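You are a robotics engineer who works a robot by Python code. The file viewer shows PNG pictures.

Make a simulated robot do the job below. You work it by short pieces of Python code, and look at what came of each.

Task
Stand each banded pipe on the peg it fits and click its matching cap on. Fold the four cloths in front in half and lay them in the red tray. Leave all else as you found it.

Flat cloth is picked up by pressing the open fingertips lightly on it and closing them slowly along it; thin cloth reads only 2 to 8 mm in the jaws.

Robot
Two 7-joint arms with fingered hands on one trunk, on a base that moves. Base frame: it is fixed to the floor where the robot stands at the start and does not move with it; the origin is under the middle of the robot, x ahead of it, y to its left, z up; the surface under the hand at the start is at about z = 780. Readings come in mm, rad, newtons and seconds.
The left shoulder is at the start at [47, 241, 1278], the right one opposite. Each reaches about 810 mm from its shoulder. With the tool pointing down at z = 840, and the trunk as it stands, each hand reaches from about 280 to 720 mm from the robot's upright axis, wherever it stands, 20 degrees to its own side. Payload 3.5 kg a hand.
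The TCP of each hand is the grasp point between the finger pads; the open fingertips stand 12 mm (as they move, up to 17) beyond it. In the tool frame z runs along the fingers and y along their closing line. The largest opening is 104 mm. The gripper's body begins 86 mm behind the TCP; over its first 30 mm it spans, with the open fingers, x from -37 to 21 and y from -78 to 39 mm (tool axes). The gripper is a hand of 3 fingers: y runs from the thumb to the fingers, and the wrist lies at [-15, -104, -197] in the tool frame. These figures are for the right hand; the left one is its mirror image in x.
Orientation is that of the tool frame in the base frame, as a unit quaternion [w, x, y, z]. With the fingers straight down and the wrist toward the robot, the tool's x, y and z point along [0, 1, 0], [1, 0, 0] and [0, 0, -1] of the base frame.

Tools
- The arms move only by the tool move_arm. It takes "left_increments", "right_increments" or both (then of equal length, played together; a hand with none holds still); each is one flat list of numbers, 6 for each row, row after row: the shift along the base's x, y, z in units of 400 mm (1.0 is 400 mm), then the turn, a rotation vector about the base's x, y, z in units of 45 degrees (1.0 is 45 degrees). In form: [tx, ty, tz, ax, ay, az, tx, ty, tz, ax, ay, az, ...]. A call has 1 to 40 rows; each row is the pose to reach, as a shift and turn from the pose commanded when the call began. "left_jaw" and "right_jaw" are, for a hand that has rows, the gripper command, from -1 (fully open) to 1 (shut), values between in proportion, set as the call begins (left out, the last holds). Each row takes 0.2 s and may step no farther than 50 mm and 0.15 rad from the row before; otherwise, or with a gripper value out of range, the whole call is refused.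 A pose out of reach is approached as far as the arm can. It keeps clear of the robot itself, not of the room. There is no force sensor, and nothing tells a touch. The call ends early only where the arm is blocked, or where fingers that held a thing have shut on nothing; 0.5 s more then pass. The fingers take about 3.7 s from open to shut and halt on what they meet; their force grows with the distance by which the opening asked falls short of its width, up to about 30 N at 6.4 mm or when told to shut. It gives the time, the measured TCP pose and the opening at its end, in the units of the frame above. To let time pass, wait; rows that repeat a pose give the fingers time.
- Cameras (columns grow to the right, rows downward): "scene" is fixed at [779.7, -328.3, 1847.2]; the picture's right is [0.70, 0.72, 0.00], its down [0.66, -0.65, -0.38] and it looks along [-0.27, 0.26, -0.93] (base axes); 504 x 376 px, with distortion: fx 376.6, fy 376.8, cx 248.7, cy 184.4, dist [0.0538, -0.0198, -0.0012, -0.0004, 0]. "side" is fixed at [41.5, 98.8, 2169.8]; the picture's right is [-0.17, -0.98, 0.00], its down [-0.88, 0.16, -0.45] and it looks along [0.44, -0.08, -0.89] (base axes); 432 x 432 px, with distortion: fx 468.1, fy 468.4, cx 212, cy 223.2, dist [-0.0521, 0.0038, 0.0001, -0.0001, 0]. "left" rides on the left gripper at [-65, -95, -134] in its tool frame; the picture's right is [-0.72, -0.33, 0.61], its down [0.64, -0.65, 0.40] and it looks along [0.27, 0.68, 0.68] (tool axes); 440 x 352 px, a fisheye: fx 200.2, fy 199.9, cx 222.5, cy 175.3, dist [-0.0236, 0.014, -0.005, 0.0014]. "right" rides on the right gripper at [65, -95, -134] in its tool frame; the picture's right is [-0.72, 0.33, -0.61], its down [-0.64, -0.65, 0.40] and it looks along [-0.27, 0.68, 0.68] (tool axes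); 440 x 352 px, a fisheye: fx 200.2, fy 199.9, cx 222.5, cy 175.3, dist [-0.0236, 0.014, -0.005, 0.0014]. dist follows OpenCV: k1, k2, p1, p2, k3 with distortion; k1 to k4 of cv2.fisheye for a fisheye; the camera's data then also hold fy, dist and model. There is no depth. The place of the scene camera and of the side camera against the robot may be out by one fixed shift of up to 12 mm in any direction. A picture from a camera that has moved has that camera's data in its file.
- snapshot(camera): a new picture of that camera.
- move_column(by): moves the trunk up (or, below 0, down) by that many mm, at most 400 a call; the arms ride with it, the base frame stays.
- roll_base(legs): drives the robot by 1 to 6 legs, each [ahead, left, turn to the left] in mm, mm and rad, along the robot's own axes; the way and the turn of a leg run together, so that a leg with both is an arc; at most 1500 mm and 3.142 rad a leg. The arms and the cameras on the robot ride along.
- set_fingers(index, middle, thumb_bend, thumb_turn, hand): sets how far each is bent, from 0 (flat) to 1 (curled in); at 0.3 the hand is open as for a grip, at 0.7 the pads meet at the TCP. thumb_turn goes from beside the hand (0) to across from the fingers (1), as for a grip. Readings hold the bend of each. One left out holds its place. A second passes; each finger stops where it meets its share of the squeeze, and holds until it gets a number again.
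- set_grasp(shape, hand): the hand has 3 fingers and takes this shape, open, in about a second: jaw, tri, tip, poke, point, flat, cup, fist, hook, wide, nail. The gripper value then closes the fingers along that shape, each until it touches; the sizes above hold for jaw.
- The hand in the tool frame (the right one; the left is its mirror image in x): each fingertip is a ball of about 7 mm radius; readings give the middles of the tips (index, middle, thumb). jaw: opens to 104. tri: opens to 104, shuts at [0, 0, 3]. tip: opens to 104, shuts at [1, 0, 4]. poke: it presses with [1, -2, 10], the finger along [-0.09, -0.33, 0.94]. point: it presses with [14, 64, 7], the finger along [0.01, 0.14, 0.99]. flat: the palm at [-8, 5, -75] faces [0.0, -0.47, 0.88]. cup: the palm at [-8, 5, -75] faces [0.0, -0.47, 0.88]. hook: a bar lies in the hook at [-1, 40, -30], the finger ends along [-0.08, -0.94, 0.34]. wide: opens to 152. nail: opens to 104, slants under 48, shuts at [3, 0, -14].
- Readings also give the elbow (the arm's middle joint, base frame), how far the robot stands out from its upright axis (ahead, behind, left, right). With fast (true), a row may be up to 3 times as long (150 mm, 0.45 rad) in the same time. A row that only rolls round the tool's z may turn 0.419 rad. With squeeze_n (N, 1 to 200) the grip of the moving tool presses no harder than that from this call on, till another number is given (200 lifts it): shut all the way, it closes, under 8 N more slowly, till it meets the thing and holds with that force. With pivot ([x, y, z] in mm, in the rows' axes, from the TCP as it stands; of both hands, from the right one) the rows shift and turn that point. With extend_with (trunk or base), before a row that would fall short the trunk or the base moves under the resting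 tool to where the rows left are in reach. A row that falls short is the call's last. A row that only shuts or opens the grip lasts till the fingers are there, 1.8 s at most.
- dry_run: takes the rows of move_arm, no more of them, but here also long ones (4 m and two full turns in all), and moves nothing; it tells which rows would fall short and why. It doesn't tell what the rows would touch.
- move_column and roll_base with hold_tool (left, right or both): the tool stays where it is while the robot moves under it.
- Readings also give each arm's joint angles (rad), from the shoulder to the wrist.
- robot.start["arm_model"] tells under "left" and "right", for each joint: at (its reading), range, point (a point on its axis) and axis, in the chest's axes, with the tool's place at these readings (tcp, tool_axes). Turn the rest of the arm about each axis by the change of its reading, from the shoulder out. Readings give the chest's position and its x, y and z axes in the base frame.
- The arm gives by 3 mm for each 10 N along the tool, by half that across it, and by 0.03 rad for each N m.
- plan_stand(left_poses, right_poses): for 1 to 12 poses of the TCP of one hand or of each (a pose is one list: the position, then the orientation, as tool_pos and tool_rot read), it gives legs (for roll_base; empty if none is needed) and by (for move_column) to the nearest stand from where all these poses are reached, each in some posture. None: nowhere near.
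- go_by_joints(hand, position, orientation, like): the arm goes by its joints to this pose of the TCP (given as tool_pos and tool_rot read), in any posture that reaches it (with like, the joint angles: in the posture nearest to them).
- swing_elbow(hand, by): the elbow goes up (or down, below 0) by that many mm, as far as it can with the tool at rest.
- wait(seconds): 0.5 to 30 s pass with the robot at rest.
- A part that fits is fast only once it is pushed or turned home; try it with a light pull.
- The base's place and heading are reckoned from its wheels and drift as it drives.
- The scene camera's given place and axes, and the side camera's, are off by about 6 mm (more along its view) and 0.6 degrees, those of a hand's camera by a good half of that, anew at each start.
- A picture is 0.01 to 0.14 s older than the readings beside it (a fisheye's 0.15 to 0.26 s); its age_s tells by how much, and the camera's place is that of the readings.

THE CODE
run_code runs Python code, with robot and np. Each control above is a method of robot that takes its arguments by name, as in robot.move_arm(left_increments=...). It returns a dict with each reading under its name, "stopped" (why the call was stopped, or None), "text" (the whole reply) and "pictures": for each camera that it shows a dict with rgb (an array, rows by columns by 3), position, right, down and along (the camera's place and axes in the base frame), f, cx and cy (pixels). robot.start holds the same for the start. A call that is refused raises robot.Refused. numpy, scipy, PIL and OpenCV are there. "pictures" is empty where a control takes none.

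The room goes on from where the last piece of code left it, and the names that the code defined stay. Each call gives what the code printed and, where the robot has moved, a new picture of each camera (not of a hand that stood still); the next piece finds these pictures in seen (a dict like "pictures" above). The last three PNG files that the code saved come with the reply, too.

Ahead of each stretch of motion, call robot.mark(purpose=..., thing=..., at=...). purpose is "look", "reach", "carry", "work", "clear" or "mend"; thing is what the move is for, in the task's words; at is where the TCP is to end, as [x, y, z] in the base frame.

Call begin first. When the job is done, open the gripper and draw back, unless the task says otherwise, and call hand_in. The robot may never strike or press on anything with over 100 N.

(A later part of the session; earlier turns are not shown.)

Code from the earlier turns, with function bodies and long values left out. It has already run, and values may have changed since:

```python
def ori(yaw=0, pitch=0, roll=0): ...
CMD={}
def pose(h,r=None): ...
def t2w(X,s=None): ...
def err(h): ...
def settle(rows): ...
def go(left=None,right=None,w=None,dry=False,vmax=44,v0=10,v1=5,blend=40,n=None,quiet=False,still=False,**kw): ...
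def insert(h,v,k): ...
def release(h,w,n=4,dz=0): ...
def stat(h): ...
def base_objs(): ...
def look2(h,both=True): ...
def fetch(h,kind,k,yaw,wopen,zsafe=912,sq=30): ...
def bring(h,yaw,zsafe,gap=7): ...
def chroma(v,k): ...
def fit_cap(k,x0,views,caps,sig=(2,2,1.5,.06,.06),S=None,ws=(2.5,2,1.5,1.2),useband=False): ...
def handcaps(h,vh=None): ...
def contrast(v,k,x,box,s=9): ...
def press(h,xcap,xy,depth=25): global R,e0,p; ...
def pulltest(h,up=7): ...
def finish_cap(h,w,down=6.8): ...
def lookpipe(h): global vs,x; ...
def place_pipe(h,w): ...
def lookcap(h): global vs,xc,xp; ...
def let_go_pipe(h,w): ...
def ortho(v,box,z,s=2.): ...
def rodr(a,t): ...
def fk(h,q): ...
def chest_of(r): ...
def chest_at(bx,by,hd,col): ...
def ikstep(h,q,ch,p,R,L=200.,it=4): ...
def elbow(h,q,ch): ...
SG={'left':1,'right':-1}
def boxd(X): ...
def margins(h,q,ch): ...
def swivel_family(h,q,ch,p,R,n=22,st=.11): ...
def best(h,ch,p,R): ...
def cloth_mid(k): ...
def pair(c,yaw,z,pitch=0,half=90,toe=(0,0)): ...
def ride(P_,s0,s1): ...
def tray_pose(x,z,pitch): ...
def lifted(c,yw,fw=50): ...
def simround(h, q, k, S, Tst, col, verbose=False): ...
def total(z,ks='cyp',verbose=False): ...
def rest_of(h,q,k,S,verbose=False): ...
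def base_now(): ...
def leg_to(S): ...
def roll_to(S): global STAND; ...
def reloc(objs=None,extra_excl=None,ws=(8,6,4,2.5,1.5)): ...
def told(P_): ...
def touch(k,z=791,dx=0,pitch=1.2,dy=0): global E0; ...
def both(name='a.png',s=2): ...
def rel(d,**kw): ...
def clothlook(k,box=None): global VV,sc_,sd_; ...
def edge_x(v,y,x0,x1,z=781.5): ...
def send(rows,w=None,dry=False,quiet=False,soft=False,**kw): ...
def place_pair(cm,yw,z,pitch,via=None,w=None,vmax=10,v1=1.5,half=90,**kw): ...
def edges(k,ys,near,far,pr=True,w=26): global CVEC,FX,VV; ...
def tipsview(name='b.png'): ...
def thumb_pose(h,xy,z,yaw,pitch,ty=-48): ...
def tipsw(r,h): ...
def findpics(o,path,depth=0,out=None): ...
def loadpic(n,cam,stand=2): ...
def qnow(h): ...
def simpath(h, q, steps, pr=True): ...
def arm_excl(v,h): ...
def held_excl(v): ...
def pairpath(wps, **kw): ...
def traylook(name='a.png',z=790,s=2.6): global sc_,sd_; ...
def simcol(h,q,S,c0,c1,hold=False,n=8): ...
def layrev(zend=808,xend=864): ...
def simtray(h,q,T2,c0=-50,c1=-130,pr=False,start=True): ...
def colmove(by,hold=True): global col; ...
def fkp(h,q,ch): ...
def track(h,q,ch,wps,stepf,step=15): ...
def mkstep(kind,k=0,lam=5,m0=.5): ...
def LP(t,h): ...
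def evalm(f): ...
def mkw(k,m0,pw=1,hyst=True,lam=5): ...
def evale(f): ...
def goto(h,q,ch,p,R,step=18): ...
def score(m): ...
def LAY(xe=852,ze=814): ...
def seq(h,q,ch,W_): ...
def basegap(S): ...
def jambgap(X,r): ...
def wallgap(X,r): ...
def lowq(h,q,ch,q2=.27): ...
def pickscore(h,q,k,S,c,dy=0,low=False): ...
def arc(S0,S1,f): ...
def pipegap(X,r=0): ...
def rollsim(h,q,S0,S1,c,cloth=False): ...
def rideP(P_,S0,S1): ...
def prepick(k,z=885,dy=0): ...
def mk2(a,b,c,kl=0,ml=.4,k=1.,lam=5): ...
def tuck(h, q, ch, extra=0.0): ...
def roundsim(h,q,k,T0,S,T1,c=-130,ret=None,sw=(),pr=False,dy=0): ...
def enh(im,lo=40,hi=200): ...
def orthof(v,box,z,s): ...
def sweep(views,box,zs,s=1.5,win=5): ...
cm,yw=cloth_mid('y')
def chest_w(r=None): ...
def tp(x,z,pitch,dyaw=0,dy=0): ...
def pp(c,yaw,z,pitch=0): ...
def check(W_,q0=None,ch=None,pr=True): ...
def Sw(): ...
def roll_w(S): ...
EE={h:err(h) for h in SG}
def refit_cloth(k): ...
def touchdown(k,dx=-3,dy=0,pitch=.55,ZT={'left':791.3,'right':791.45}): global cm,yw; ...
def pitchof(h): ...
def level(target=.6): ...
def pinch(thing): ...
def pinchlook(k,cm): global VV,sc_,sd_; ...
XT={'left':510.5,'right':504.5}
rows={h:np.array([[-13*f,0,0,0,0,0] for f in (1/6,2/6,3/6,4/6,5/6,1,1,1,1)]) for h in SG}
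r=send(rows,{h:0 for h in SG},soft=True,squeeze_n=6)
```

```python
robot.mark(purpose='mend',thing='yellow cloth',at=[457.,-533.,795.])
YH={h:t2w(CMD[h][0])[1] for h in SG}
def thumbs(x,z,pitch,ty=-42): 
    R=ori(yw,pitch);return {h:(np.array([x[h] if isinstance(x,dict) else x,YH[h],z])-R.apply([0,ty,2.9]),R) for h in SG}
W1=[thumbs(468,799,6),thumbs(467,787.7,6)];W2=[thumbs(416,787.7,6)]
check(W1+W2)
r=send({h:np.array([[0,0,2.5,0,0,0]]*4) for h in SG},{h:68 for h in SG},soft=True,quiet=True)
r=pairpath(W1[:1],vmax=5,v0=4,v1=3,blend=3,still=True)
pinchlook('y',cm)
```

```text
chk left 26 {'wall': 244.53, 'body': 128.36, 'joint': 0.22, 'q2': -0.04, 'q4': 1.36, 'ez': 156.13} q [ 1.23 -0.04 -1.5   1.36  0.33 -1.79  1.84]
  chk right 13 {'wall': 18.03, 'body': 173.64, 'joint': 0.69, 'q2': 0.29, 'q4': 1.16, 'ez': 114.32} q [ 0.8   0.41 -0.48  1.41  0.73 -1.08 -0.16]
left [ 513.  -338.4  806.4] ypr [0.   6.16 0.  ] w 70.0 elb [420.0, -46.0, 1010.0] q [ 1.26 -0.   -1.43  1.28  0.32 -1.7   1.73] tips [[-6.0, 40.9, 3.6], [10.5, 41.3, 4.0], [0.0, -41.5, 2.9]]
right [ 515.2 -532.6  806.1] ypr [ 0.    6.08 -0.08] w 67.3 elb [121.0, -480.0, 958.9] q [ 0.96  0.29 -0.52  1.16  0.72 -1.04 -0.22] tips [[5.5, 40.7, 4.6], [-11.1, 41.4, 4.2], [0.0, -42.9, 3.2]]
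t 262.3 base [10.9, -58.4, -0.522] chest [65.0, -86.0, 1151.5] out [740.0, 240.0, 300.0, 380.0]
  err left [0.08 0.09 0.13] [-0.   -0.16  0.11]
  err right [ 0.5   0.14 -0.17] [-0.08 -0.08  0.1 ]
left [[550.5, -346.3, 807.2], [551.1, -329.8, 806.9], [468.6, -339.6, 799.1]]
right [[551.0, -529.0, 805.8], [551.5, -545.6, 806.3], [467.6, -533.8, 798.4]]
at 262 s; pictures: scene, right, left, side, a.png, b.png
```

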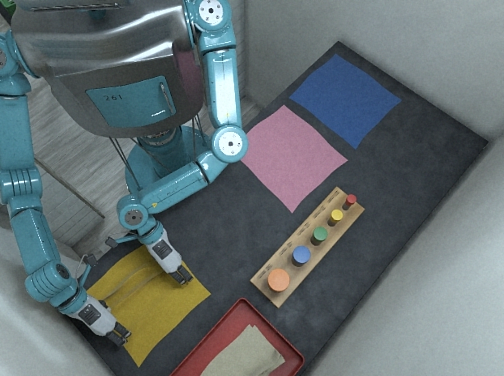

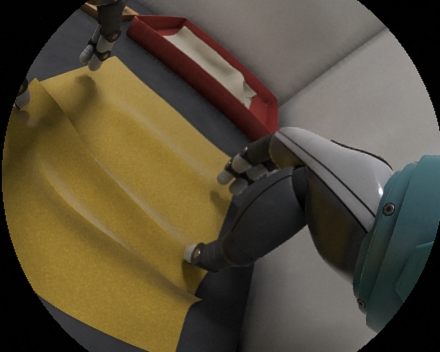

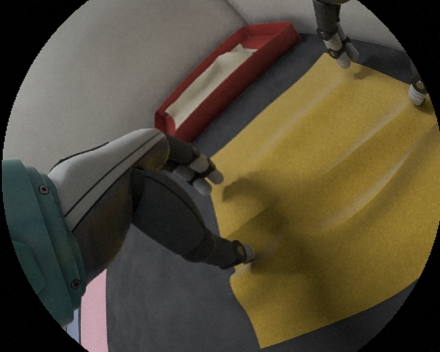

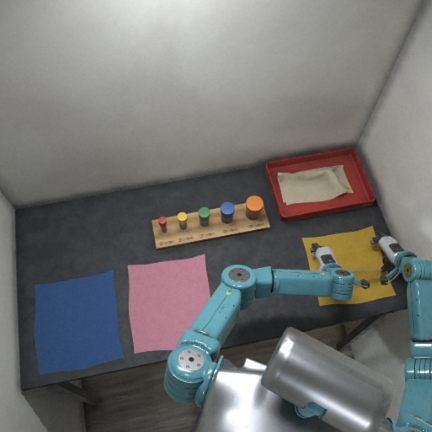

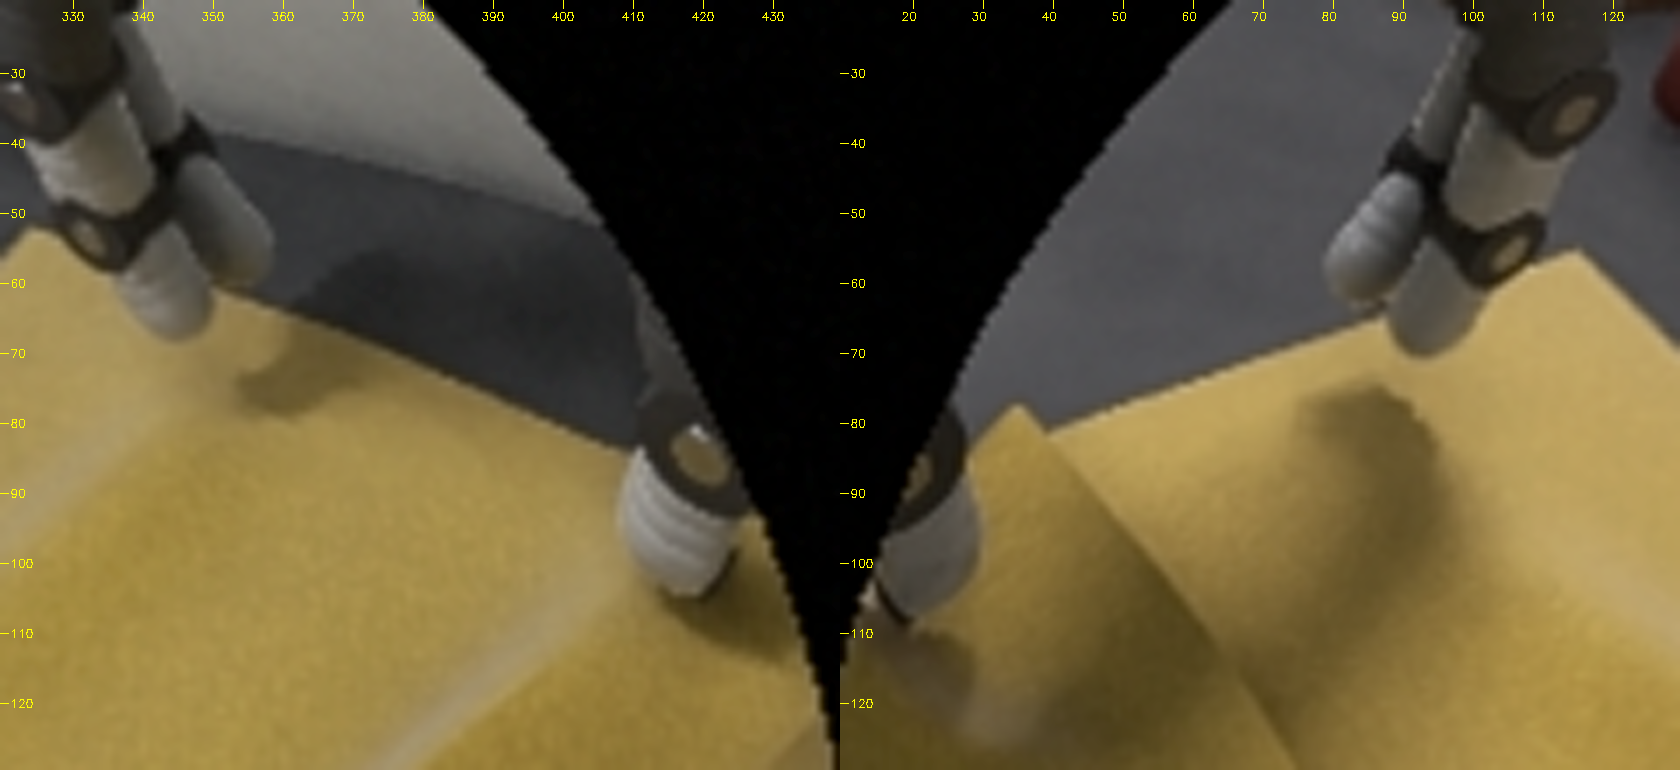

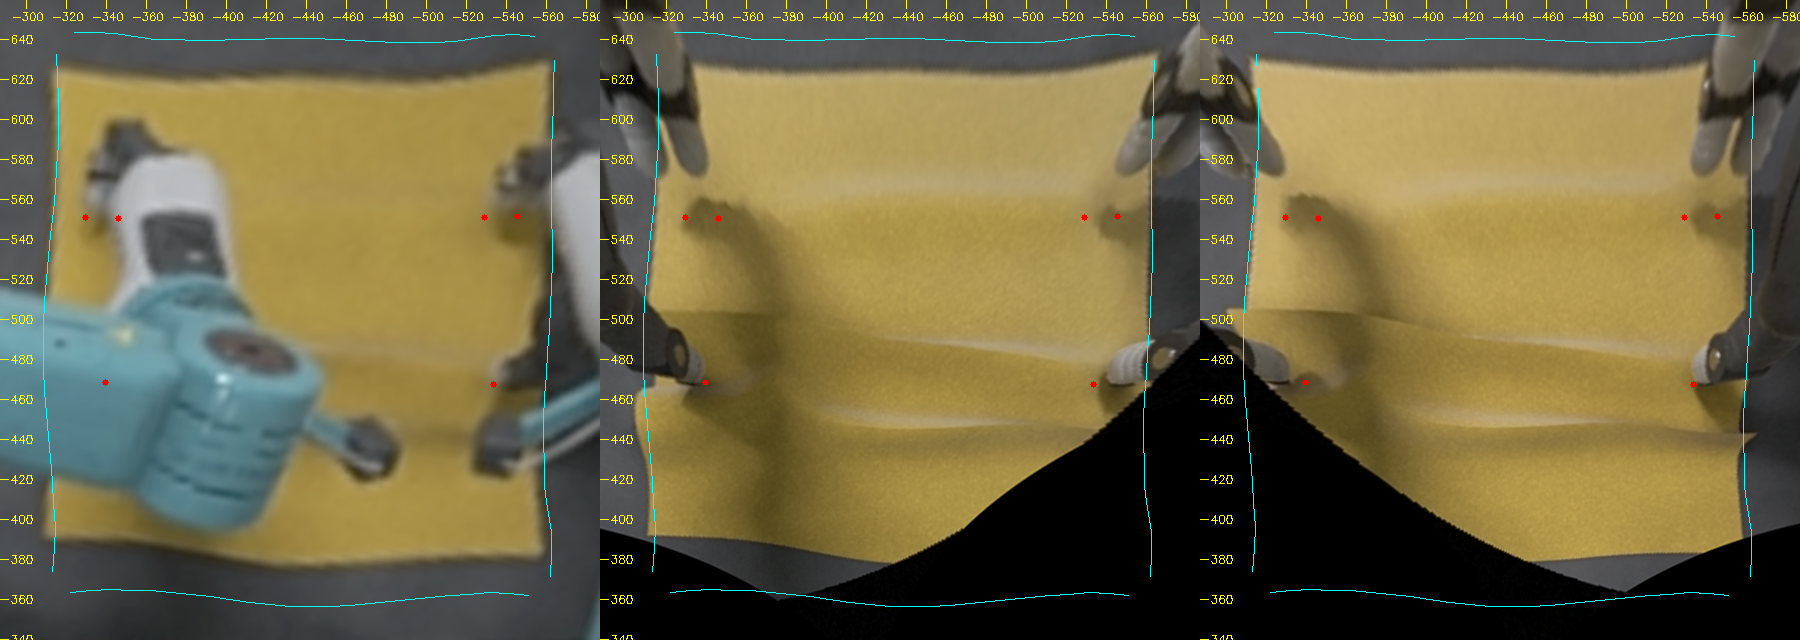

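```python
W1=[thumbs(462,811,6),thumbs(420,811,6),thumbs(410,796,6)];W2=[thumbs(409,787.7,6),thumbs(366,787.7,6)]
s,_=check(W1+W2);assert s>8
r=pairpath(W1,vmax=16,v0=8,v1=5,blend=8,quiet=True)
r=pairpath(W2[:1],vmax=4,v0=4,v1=2,still=True)
r=pairpath(W2[1:],vmax=10,v0=4,v1=3,still=True)
pinchlook('y',cm)
```

```text
chk left 12 {'wall': 246.46, 'body': 116.0, 'joint': 0.13, 'q2': -0.1, 'q4': 1.43, 'ez': 156.18} q [ 1.23 -0.1  -1.58  1.43  0.37 -1.88  1.96]
  chk right 13 {'wall': 18.26, 'body': 177.05, 'joint': 0.72, 'q2': 0.31, 'q4': 1.22, 'ez': 113.51} q [ 0.66  0.53 -0.43  1.63  0.76 -1.11 -0.12]
left [ 454.5 -339.4  796.5] ypr [ 0.01  6.   -0.16] w 69.8 elb [409.0, -57.0, 1003.0] q [ 1.24 -0.05 -1.52  1.38  0.35 -1.8   1.87] tips [[-6.0, 40.9, 3.6], [10.5, 41.3, 4.0], [0.0, -41.5, 2.9]]
right [ 456.  -533.1  796.4] ypr [ 0.    6.08 -0.08] w 67.1 elb [62.0, -493.0, 932.0] q [ 0.78  0.43 -0.47  1.45  0.73 -1.09 -0.15] tips [[5.5, 40.7, 4.6], [-11.1, 41.4, 4.2], [-0.2, -41.8, 3.3]]
t 264.8 base [10.9, -58.4, -0.522] chest [64.9, -85.9, 1150.7] out [690.0, 240.0, 300.0, 430.0]
  err left [ 0.57 -0.37  1.53] [-0.16  0.    0.1 ]
  err right [0.3  0.18 1.43] [-0.08 -0.08  0.1 ]
left [ 412.1 -339.3  796.2] ypr [ 0.01  6.   -0.16] w 68.4 elb [393.0, -65.0, 993.0] q [ 1.2  -0.1  -1.54  1.44  0.33 -1.9   1.92] tips [[-6.0, 40.9, 3.6], [10.5, 41.3, 4.0], [0.3, -43.8, 3.1]]
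right [ 414.  -533.7  796.7] ypr [ 0.01  6.   -0.16] w 69.8 elb [20.0, -501.0, 924.0] q [ 0.66  0.53 -0.43  1.63  0.76 -1.11 -0.12] tips [[5.5, 40.7, 4.6], [-11.1, 41.4, 4.2], [-0.4, -43.3, 3.2]]
t 266.3 base [10.9, -58.4, -0.522] chest [65.5, -85.9, 1150.5] out [660.0, 240.0, 300.0, 460.0]
  err left [1.17 0.12 1.23] [-0.16  0.    0.1 ]
  err right [ 1.3  -0.03  1.73] [-0.16  0.    0.1 ]
left [[449.6, -346.3, 796.9], [450.2, -329.8, 796.5], [365.4, -339.2, 788.5]]
right [[449.8, -529.2, 796.4], [450.3, -545.8, 796.9], [366.0, -534.4, 789.0]]
at 266 s; pictures: scene, right, left, side, a.png, b.png
```

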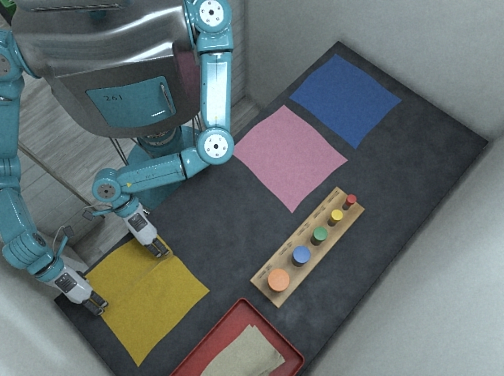

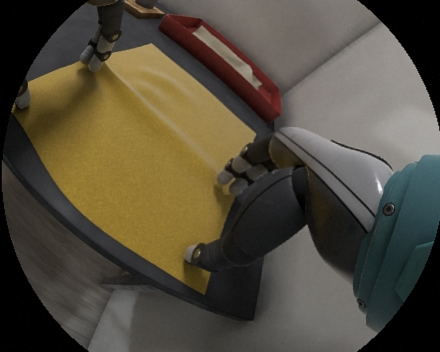

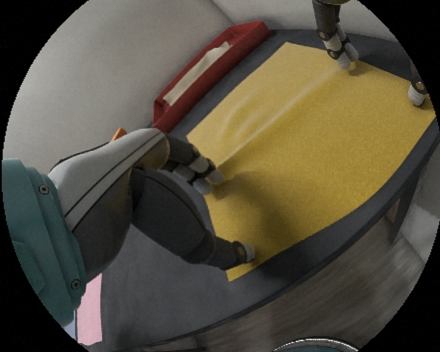

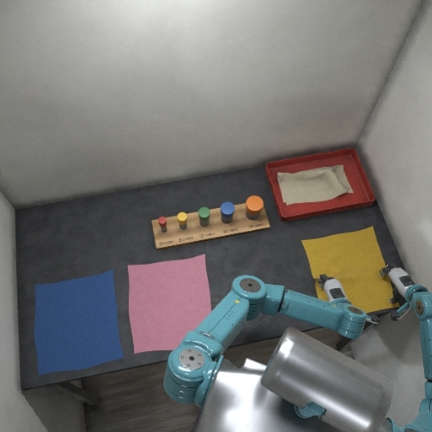

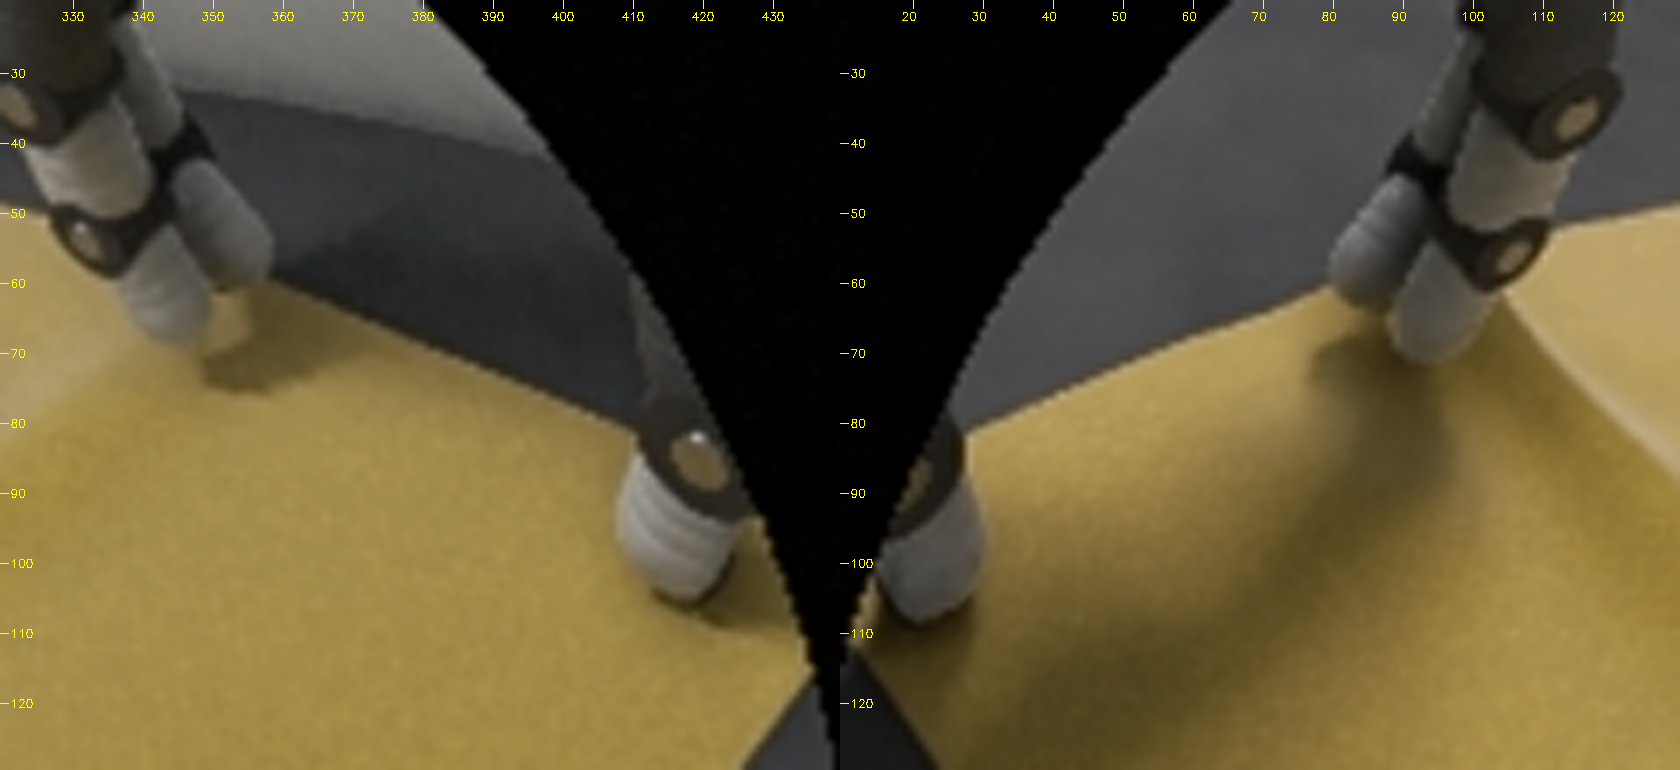

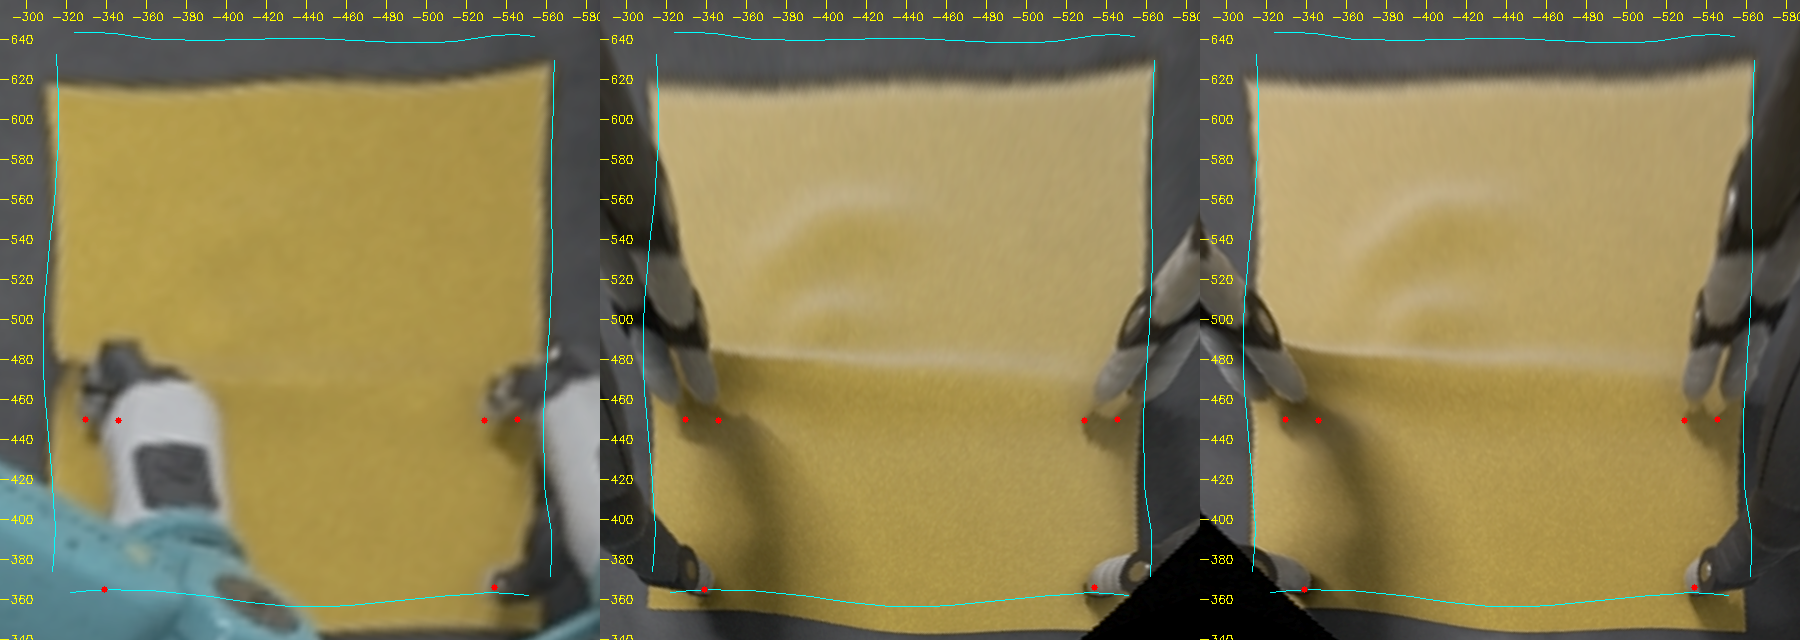

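```python
YH={'left':-339.5,'right':-533.}
def hands(x,z,pitch=.7,yaw=None):
    return {h:(np.array([x[h],YH[h],z[h] if isinstance(z,dict) else z]),ori(yw if yaw is None else yaw,pitch)) for h in SG}
XC={'left':474.5,'right':484.5}
W1=[thumbs(372,808,5),hands({'left':440,'right':445},818,2),hands(XC,816),hands(XC,799)]
s,_=check(W1);assert s>8
r=send({h:np.array([[0,0,5,0,0,0]]) for h in SG},soft=True,quiet=True)
r=pairpath(W1,w={h:54 for h in SG},vmax=18,v0=8,v1=4,blend=8,still=True)
EE={h:err(h) for h in SG}
pinchlook('y',cm)
```

```text
chk left 16 {'wall': 246.14, 'body': 119.38, 'joint': 0.09, 'q2': -0.09, 'q4': 1.47, 'ez': 160.54} q [ 1.31 -0.   -1.52  1.34  0.5  -1.7   1.83]
  chk right 14 {'wall': 19.41, 'body': 178.27, 'joint': 0.73, 'q2': 0.33, 'q4': 1.22, 'ez': 111.42} q [ 0.95  0.33 -0.53  1.22  0.71 -1.14 -0.17]
left [ 478.6 -338.4  798.6] ypr [-0.16  0.81 -0.16] w 54.0 elb [427.0, -51.0, 1027.0] q [ 1.33 -0.   -1.55  1.33  0.53 -1.69  1.85] tips [[-6.5, 34.0, 3.6], [11.1, 35.1, 4.2], [0.0, -36.0, 2.8]]
right [ 490.2 -531.5  799.6] ypr [ 0.16  0.49 -0.16] w 54.2 elb [113.0, -486.0, 958.0] q [ 0.95  0.32 -0.54  1.22  0.71 -1.15 -0.18] tips [[6.1, 34.7, 4.6], [-11.8, 34.4, 3.7], [0.3, -35.5, 2.8]]
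t 268.7 base [10.9, -58.4, -0.522] chest [65.2, -86.1, 1151.1] out [720.0, 240.0, 290.0, 400.0]
  err left [ 0.64 -0.12 -0.4 ] [-0.16 -0.11 -0.05]
  err right [0.48 0.18 0.6 ] [-0.16  0.21  0.27]
left [[509.1, -346.5, 795.5], [510.4, -329.0, 794.9], [439.2, -339.2, 795.3]]
right [[519.8, -527.0, 795.3], [519.3, -544.9, 796.2], [449.5, -532.3, 796.5]]
at 269 s; pictures: scene, right, left, side, a.png, b.png
```

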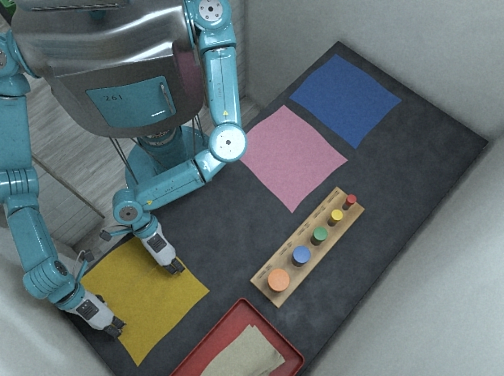

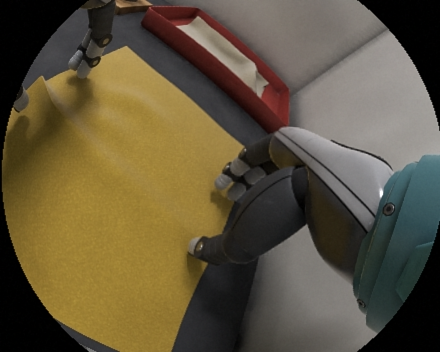

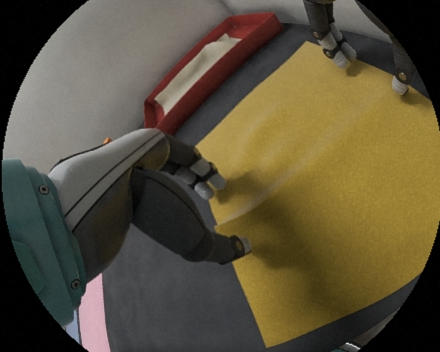

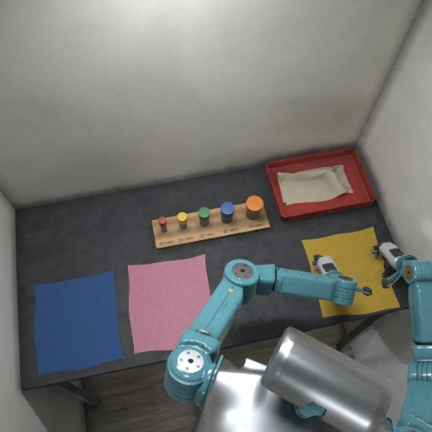

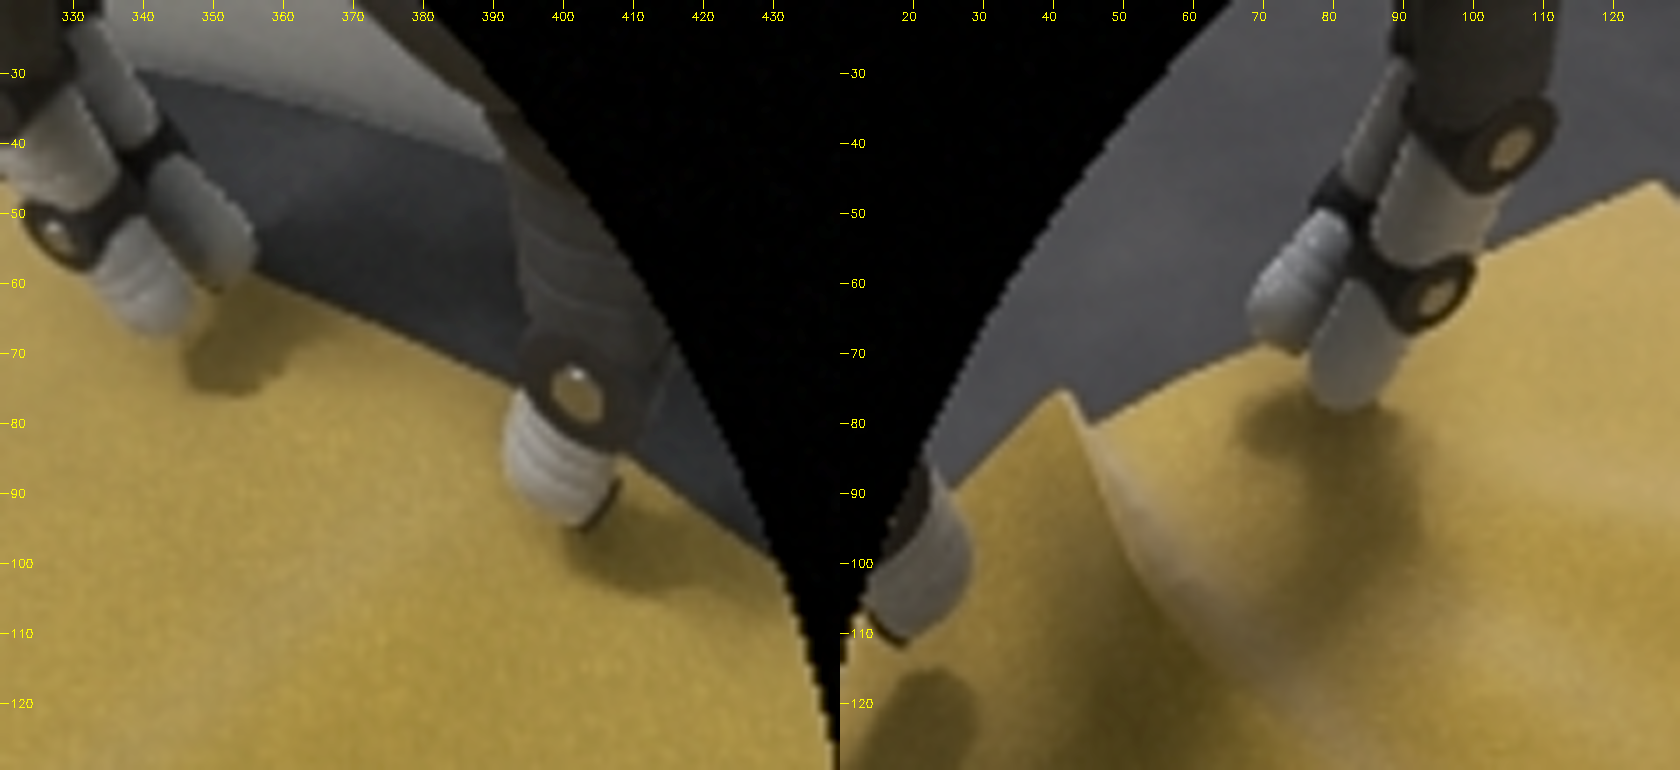

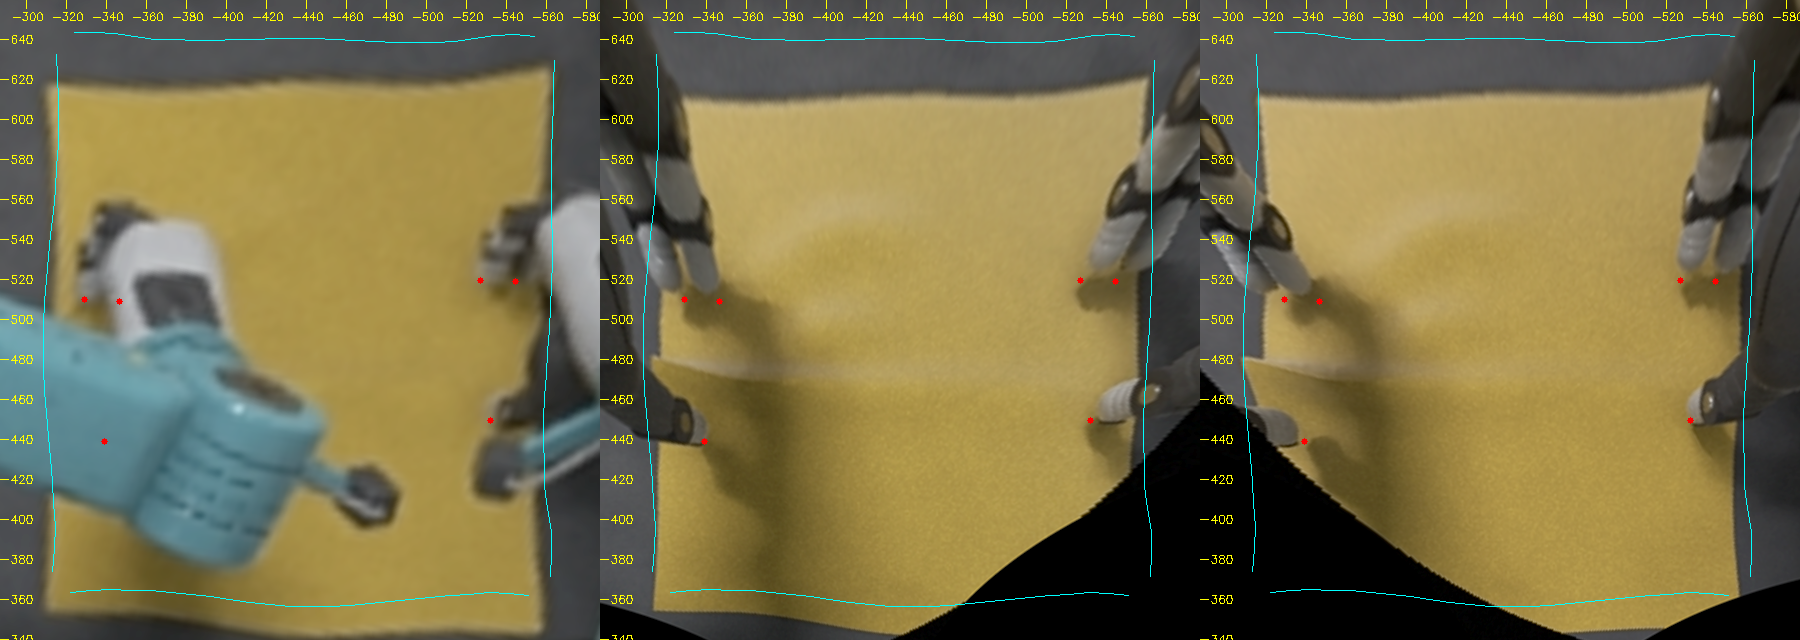

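```python
def press(hs=('left','right'),pitch=.7,z=791.15,dx=None):
    rows={}
    for h in hs:
        dz=z-(CMD[h][0][2]+EE[h][2]);dp=np.radians(pitchof(h)-pitch)*.8;d=(dx or {}).get(h,0)
        rows[h]=np.array([[d*g,0,dz*f,0,dp*g,0] for f,g in ((.4,.6),(.72,1),(.9,1),(1,1),(1,1))])
    r=send(rows)
    for h in hs: print(h,'give',err(h)-EE[h],tipsw(r,h)[3][:,2])
press(dx={'left':1.5,'right':-.5})
r=send({'left':np.array([[-10*f,0,0,0,0,0] for f in (.25,.5,.75,1,1,1)])},{'left':74},soft=True)
pinchlook('y',cm)
```

```text
left [ 479.2 -338.4  792.4] ypr [-0.16  0.89 -0.08] w 54.2 elb [425.0, -51.0, 1024.0] q [ 1.32 -0.   -1.56  1.32  0.52 -1.67  1.85] tips [[-6.5, 34.0, 3.6], [11.1, 35.1, 4.2], [0.0, -36.0, 2.8]]
right [ 489.9 -532.   792.7] ypr [-0.    0.81  0.16] w 54.0 elb [112.0, -484.0, 956.0] q [ 0.94  0.32 -0.53  1.2   0.71 -1.12 -0.19] tips [[6.1, 34.7, 4.6], [-11.8, 34.4, 3.7], [0.3, -35.5, 2.8]]
t 269.8 base [10.9, -58.4, -0.522] chest [64.8, -85.8, 1151.2] out [720.0, 240.0, 290.0, 390.0]
  err left [-0.26 -0.12  0.85] [-0.08 -0.28 -0.05]
  err right [ 0.68 -0.32  2.15] [0.16 0.06 0.11]
left give [-0.9   0.    1.25] [789.34 788.73 789.04]
right give [ 0.2  -0.5   1.55] [788.61 789.45 789.4 ]
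left [ 467.9 -338.6  792.4] ypr [-0.16  0.57 -0.08] w 70.4 elb [423.0, -52.0, 1022.0] q [ 1.31 -0.01 -1.56  1.34  0.52 -1.7   1.87] tips [[-6.0, 39.7, 4.0], [9.9, 42.9, 3.9], [-0.1, -42.2, 3.1]]
t 271.5 base [10.9, -58.4, -0.522] chest [64.6, -85.7, 1151.2] out [720.0, 240.0, 290.0, 390.0]
  err left [-1.56 -0.32  0.85] [-0.08  0.04 -0.05]
left [[504.1, -346.2, 788.8], [507.5, -330.4, 788.9], [422.3, -339.3, 788.9]]
right [[519.3, -527.1, 788.6], [518.8, -545.0, 789.4], [449.0, -532.3, 789.4]]
at 271 s; pictures: scene, right, left, side, a.png, b.png
```

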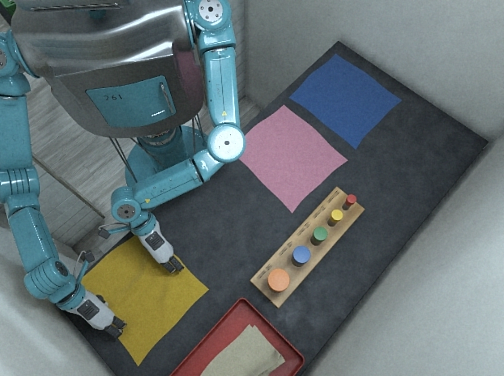

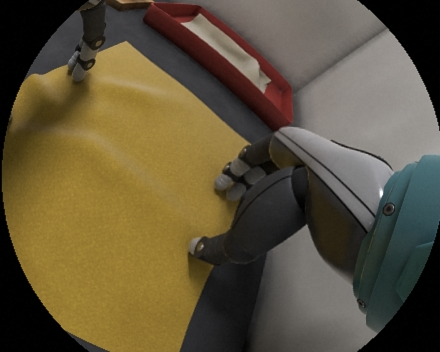

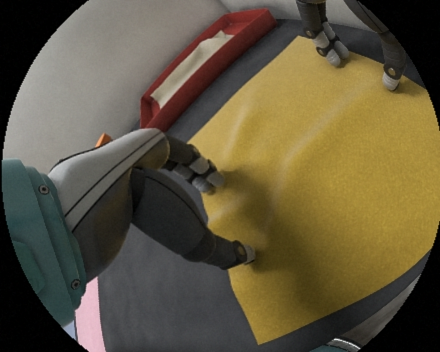

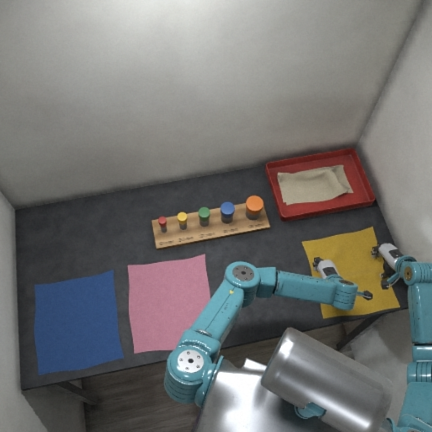

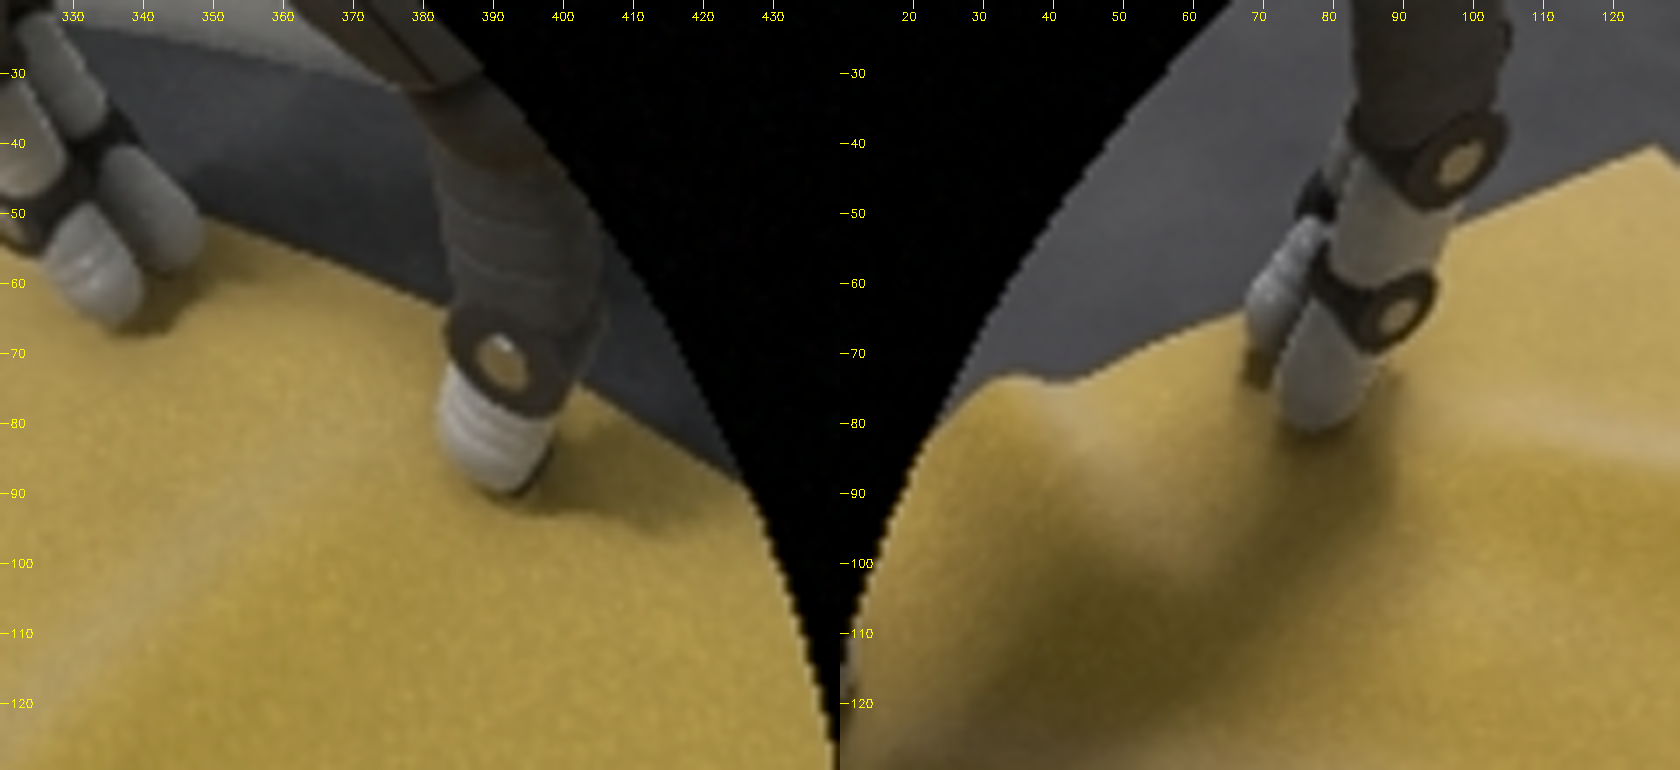

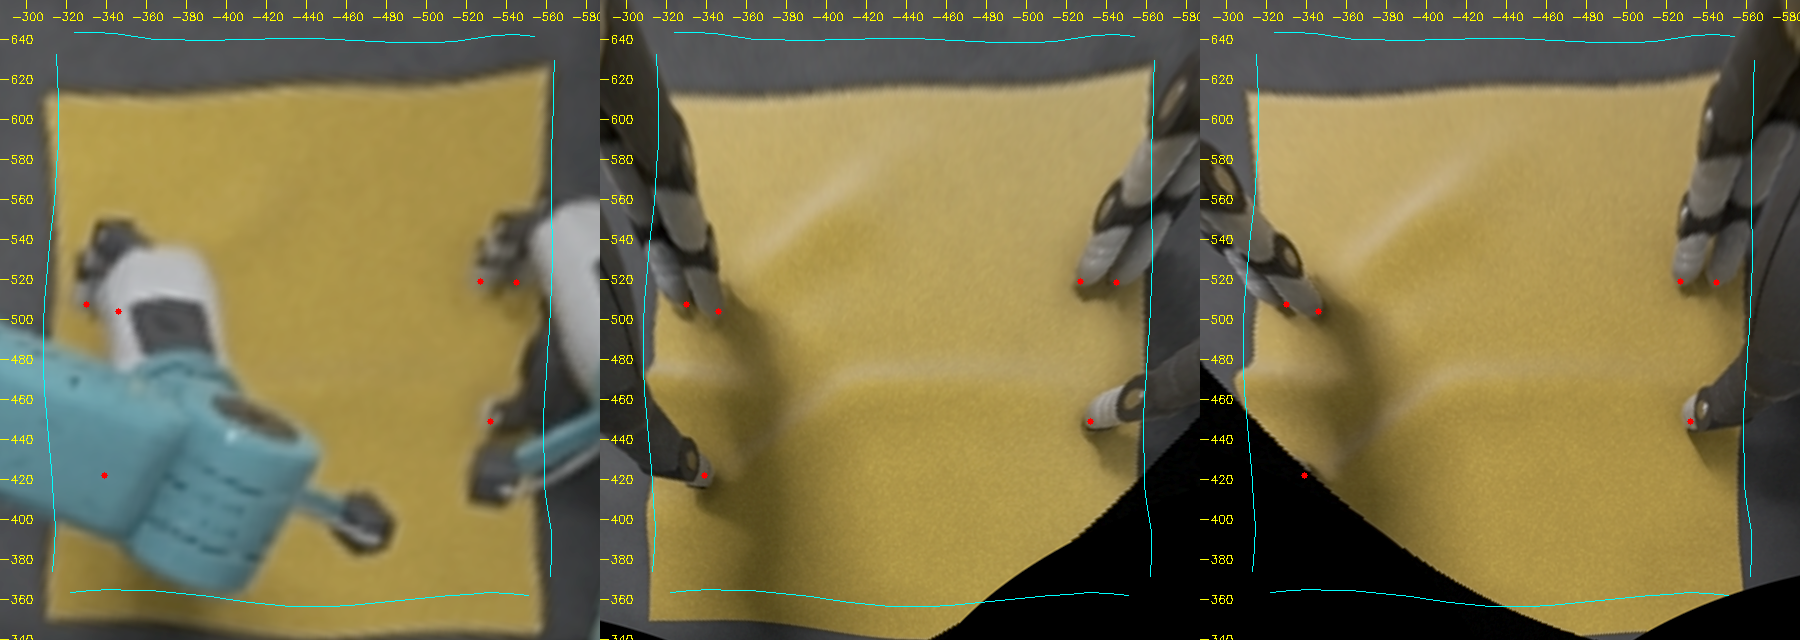

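```python
r=send({h:np.array([[0,0,5,0,0,0],[0,0,7,0,0,0]]) for h in SG},soft=True,quiet=True)
XC={'left':485.5,'right':487.5}
r=pairpath([hands(XC,798.5,.6)],w={h:46 for h in SG},n=5,vmax=6,v0=4,v1=3,still=True)
EE={h:err(h) for h in SG}
press(pitch=.6,z=791.1,dx={h:XC[h]-t2w(pose(h)[0])[0] for h in SG})
pinchlook('y',cm)
```

```text
left [ 489.2 -338.1  798.6] ypr [-0.16  0.65  0.  ] w 46.3 elb [429.0, -48.0, 1027.0] q [ 1.33  0.01 -1.53  1.31  0.53 -1.67  1.82] tips [[-6.1, 30.3, 3.1], [11.2, 29.4, 3.5], [0.6, -30.7, 3.1]]
right [ 492.7 -531.8  798.9] ypr [ 0.    0.49 -0.16] w 45.7 elb [116.0, -485.0, 959.0] q [ 0.96  0.32 -0.54  1.2   0.71 -1.14 -0.18] tips [[5.5, 30.5, 4.6], [-10.6, 29.7, 4.1], [0.0, -30.9, 3.6]]
t 273.8 base [10.9, -58.4, -0.522] chest [65.1, -86.1, 1151.1] out [720.0, 240.0, 290.0, 390.0]
  err left [0.24 0.08 0.1 ] [ 0.   -0.05 -0.05]
  err right [-0.02 -0.15  0.4 ] [-0.16  0.11  0.11]
left [ 488.7 -338.9  792.4] ypr [-0.16  0.57 -0.08] w 45.9 elb [426.0, -49.0, 1024.0] q [ 1.32  0.   -1.54  1.29  0.52 -1.65  1.82] tips [[-6.1, 30.3, 3.1], [11.2, 29.4, 3.5], [0.6, -30.7, 3.1]]
right [ 493.1 -531.9  792.7] ypr [ 0.16  0.49 -0.16] w 46.1 elb [116.0, -483.0, 958.0] q [ 0.96  0.31 -0.54  1.18  0.71 -1.12 -0.19] tips [[5.5, 30.5, 4.6], [-10.6, 29.7, 4.1], [0.0, -30.9, 3.6]]
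t 274.9 base [10.9, -58.4, -0.522] chest [64.8, -85.8, 1151.3] out [720.0, 240.0, 290.0, 390.0]
  err left [-0.01 -0.72  1.4 ] [-0.08 -0.01 -0.05]
  err right [ 0.35 -0.25  2.  ] [-0.16  0.2   0.27]
left give [-0.25 -0.8   1.3 ] [789.61 789.18 789.  ]
right give [ 0.38 -0.1   1.6 ] [788.34 788.88 788.84]
left [[515.5, -346.7, 789.6], [514.8, -329.4, 789.2], [454.6, -339.3, 789.0]]
right [[518.4, -528.0, 788.3], [517.5, -544.1, 788.9], [457.0, -533.1, 788.8]]
at 275 s; pictures: scene, right, left, side, a.png, b.png
```

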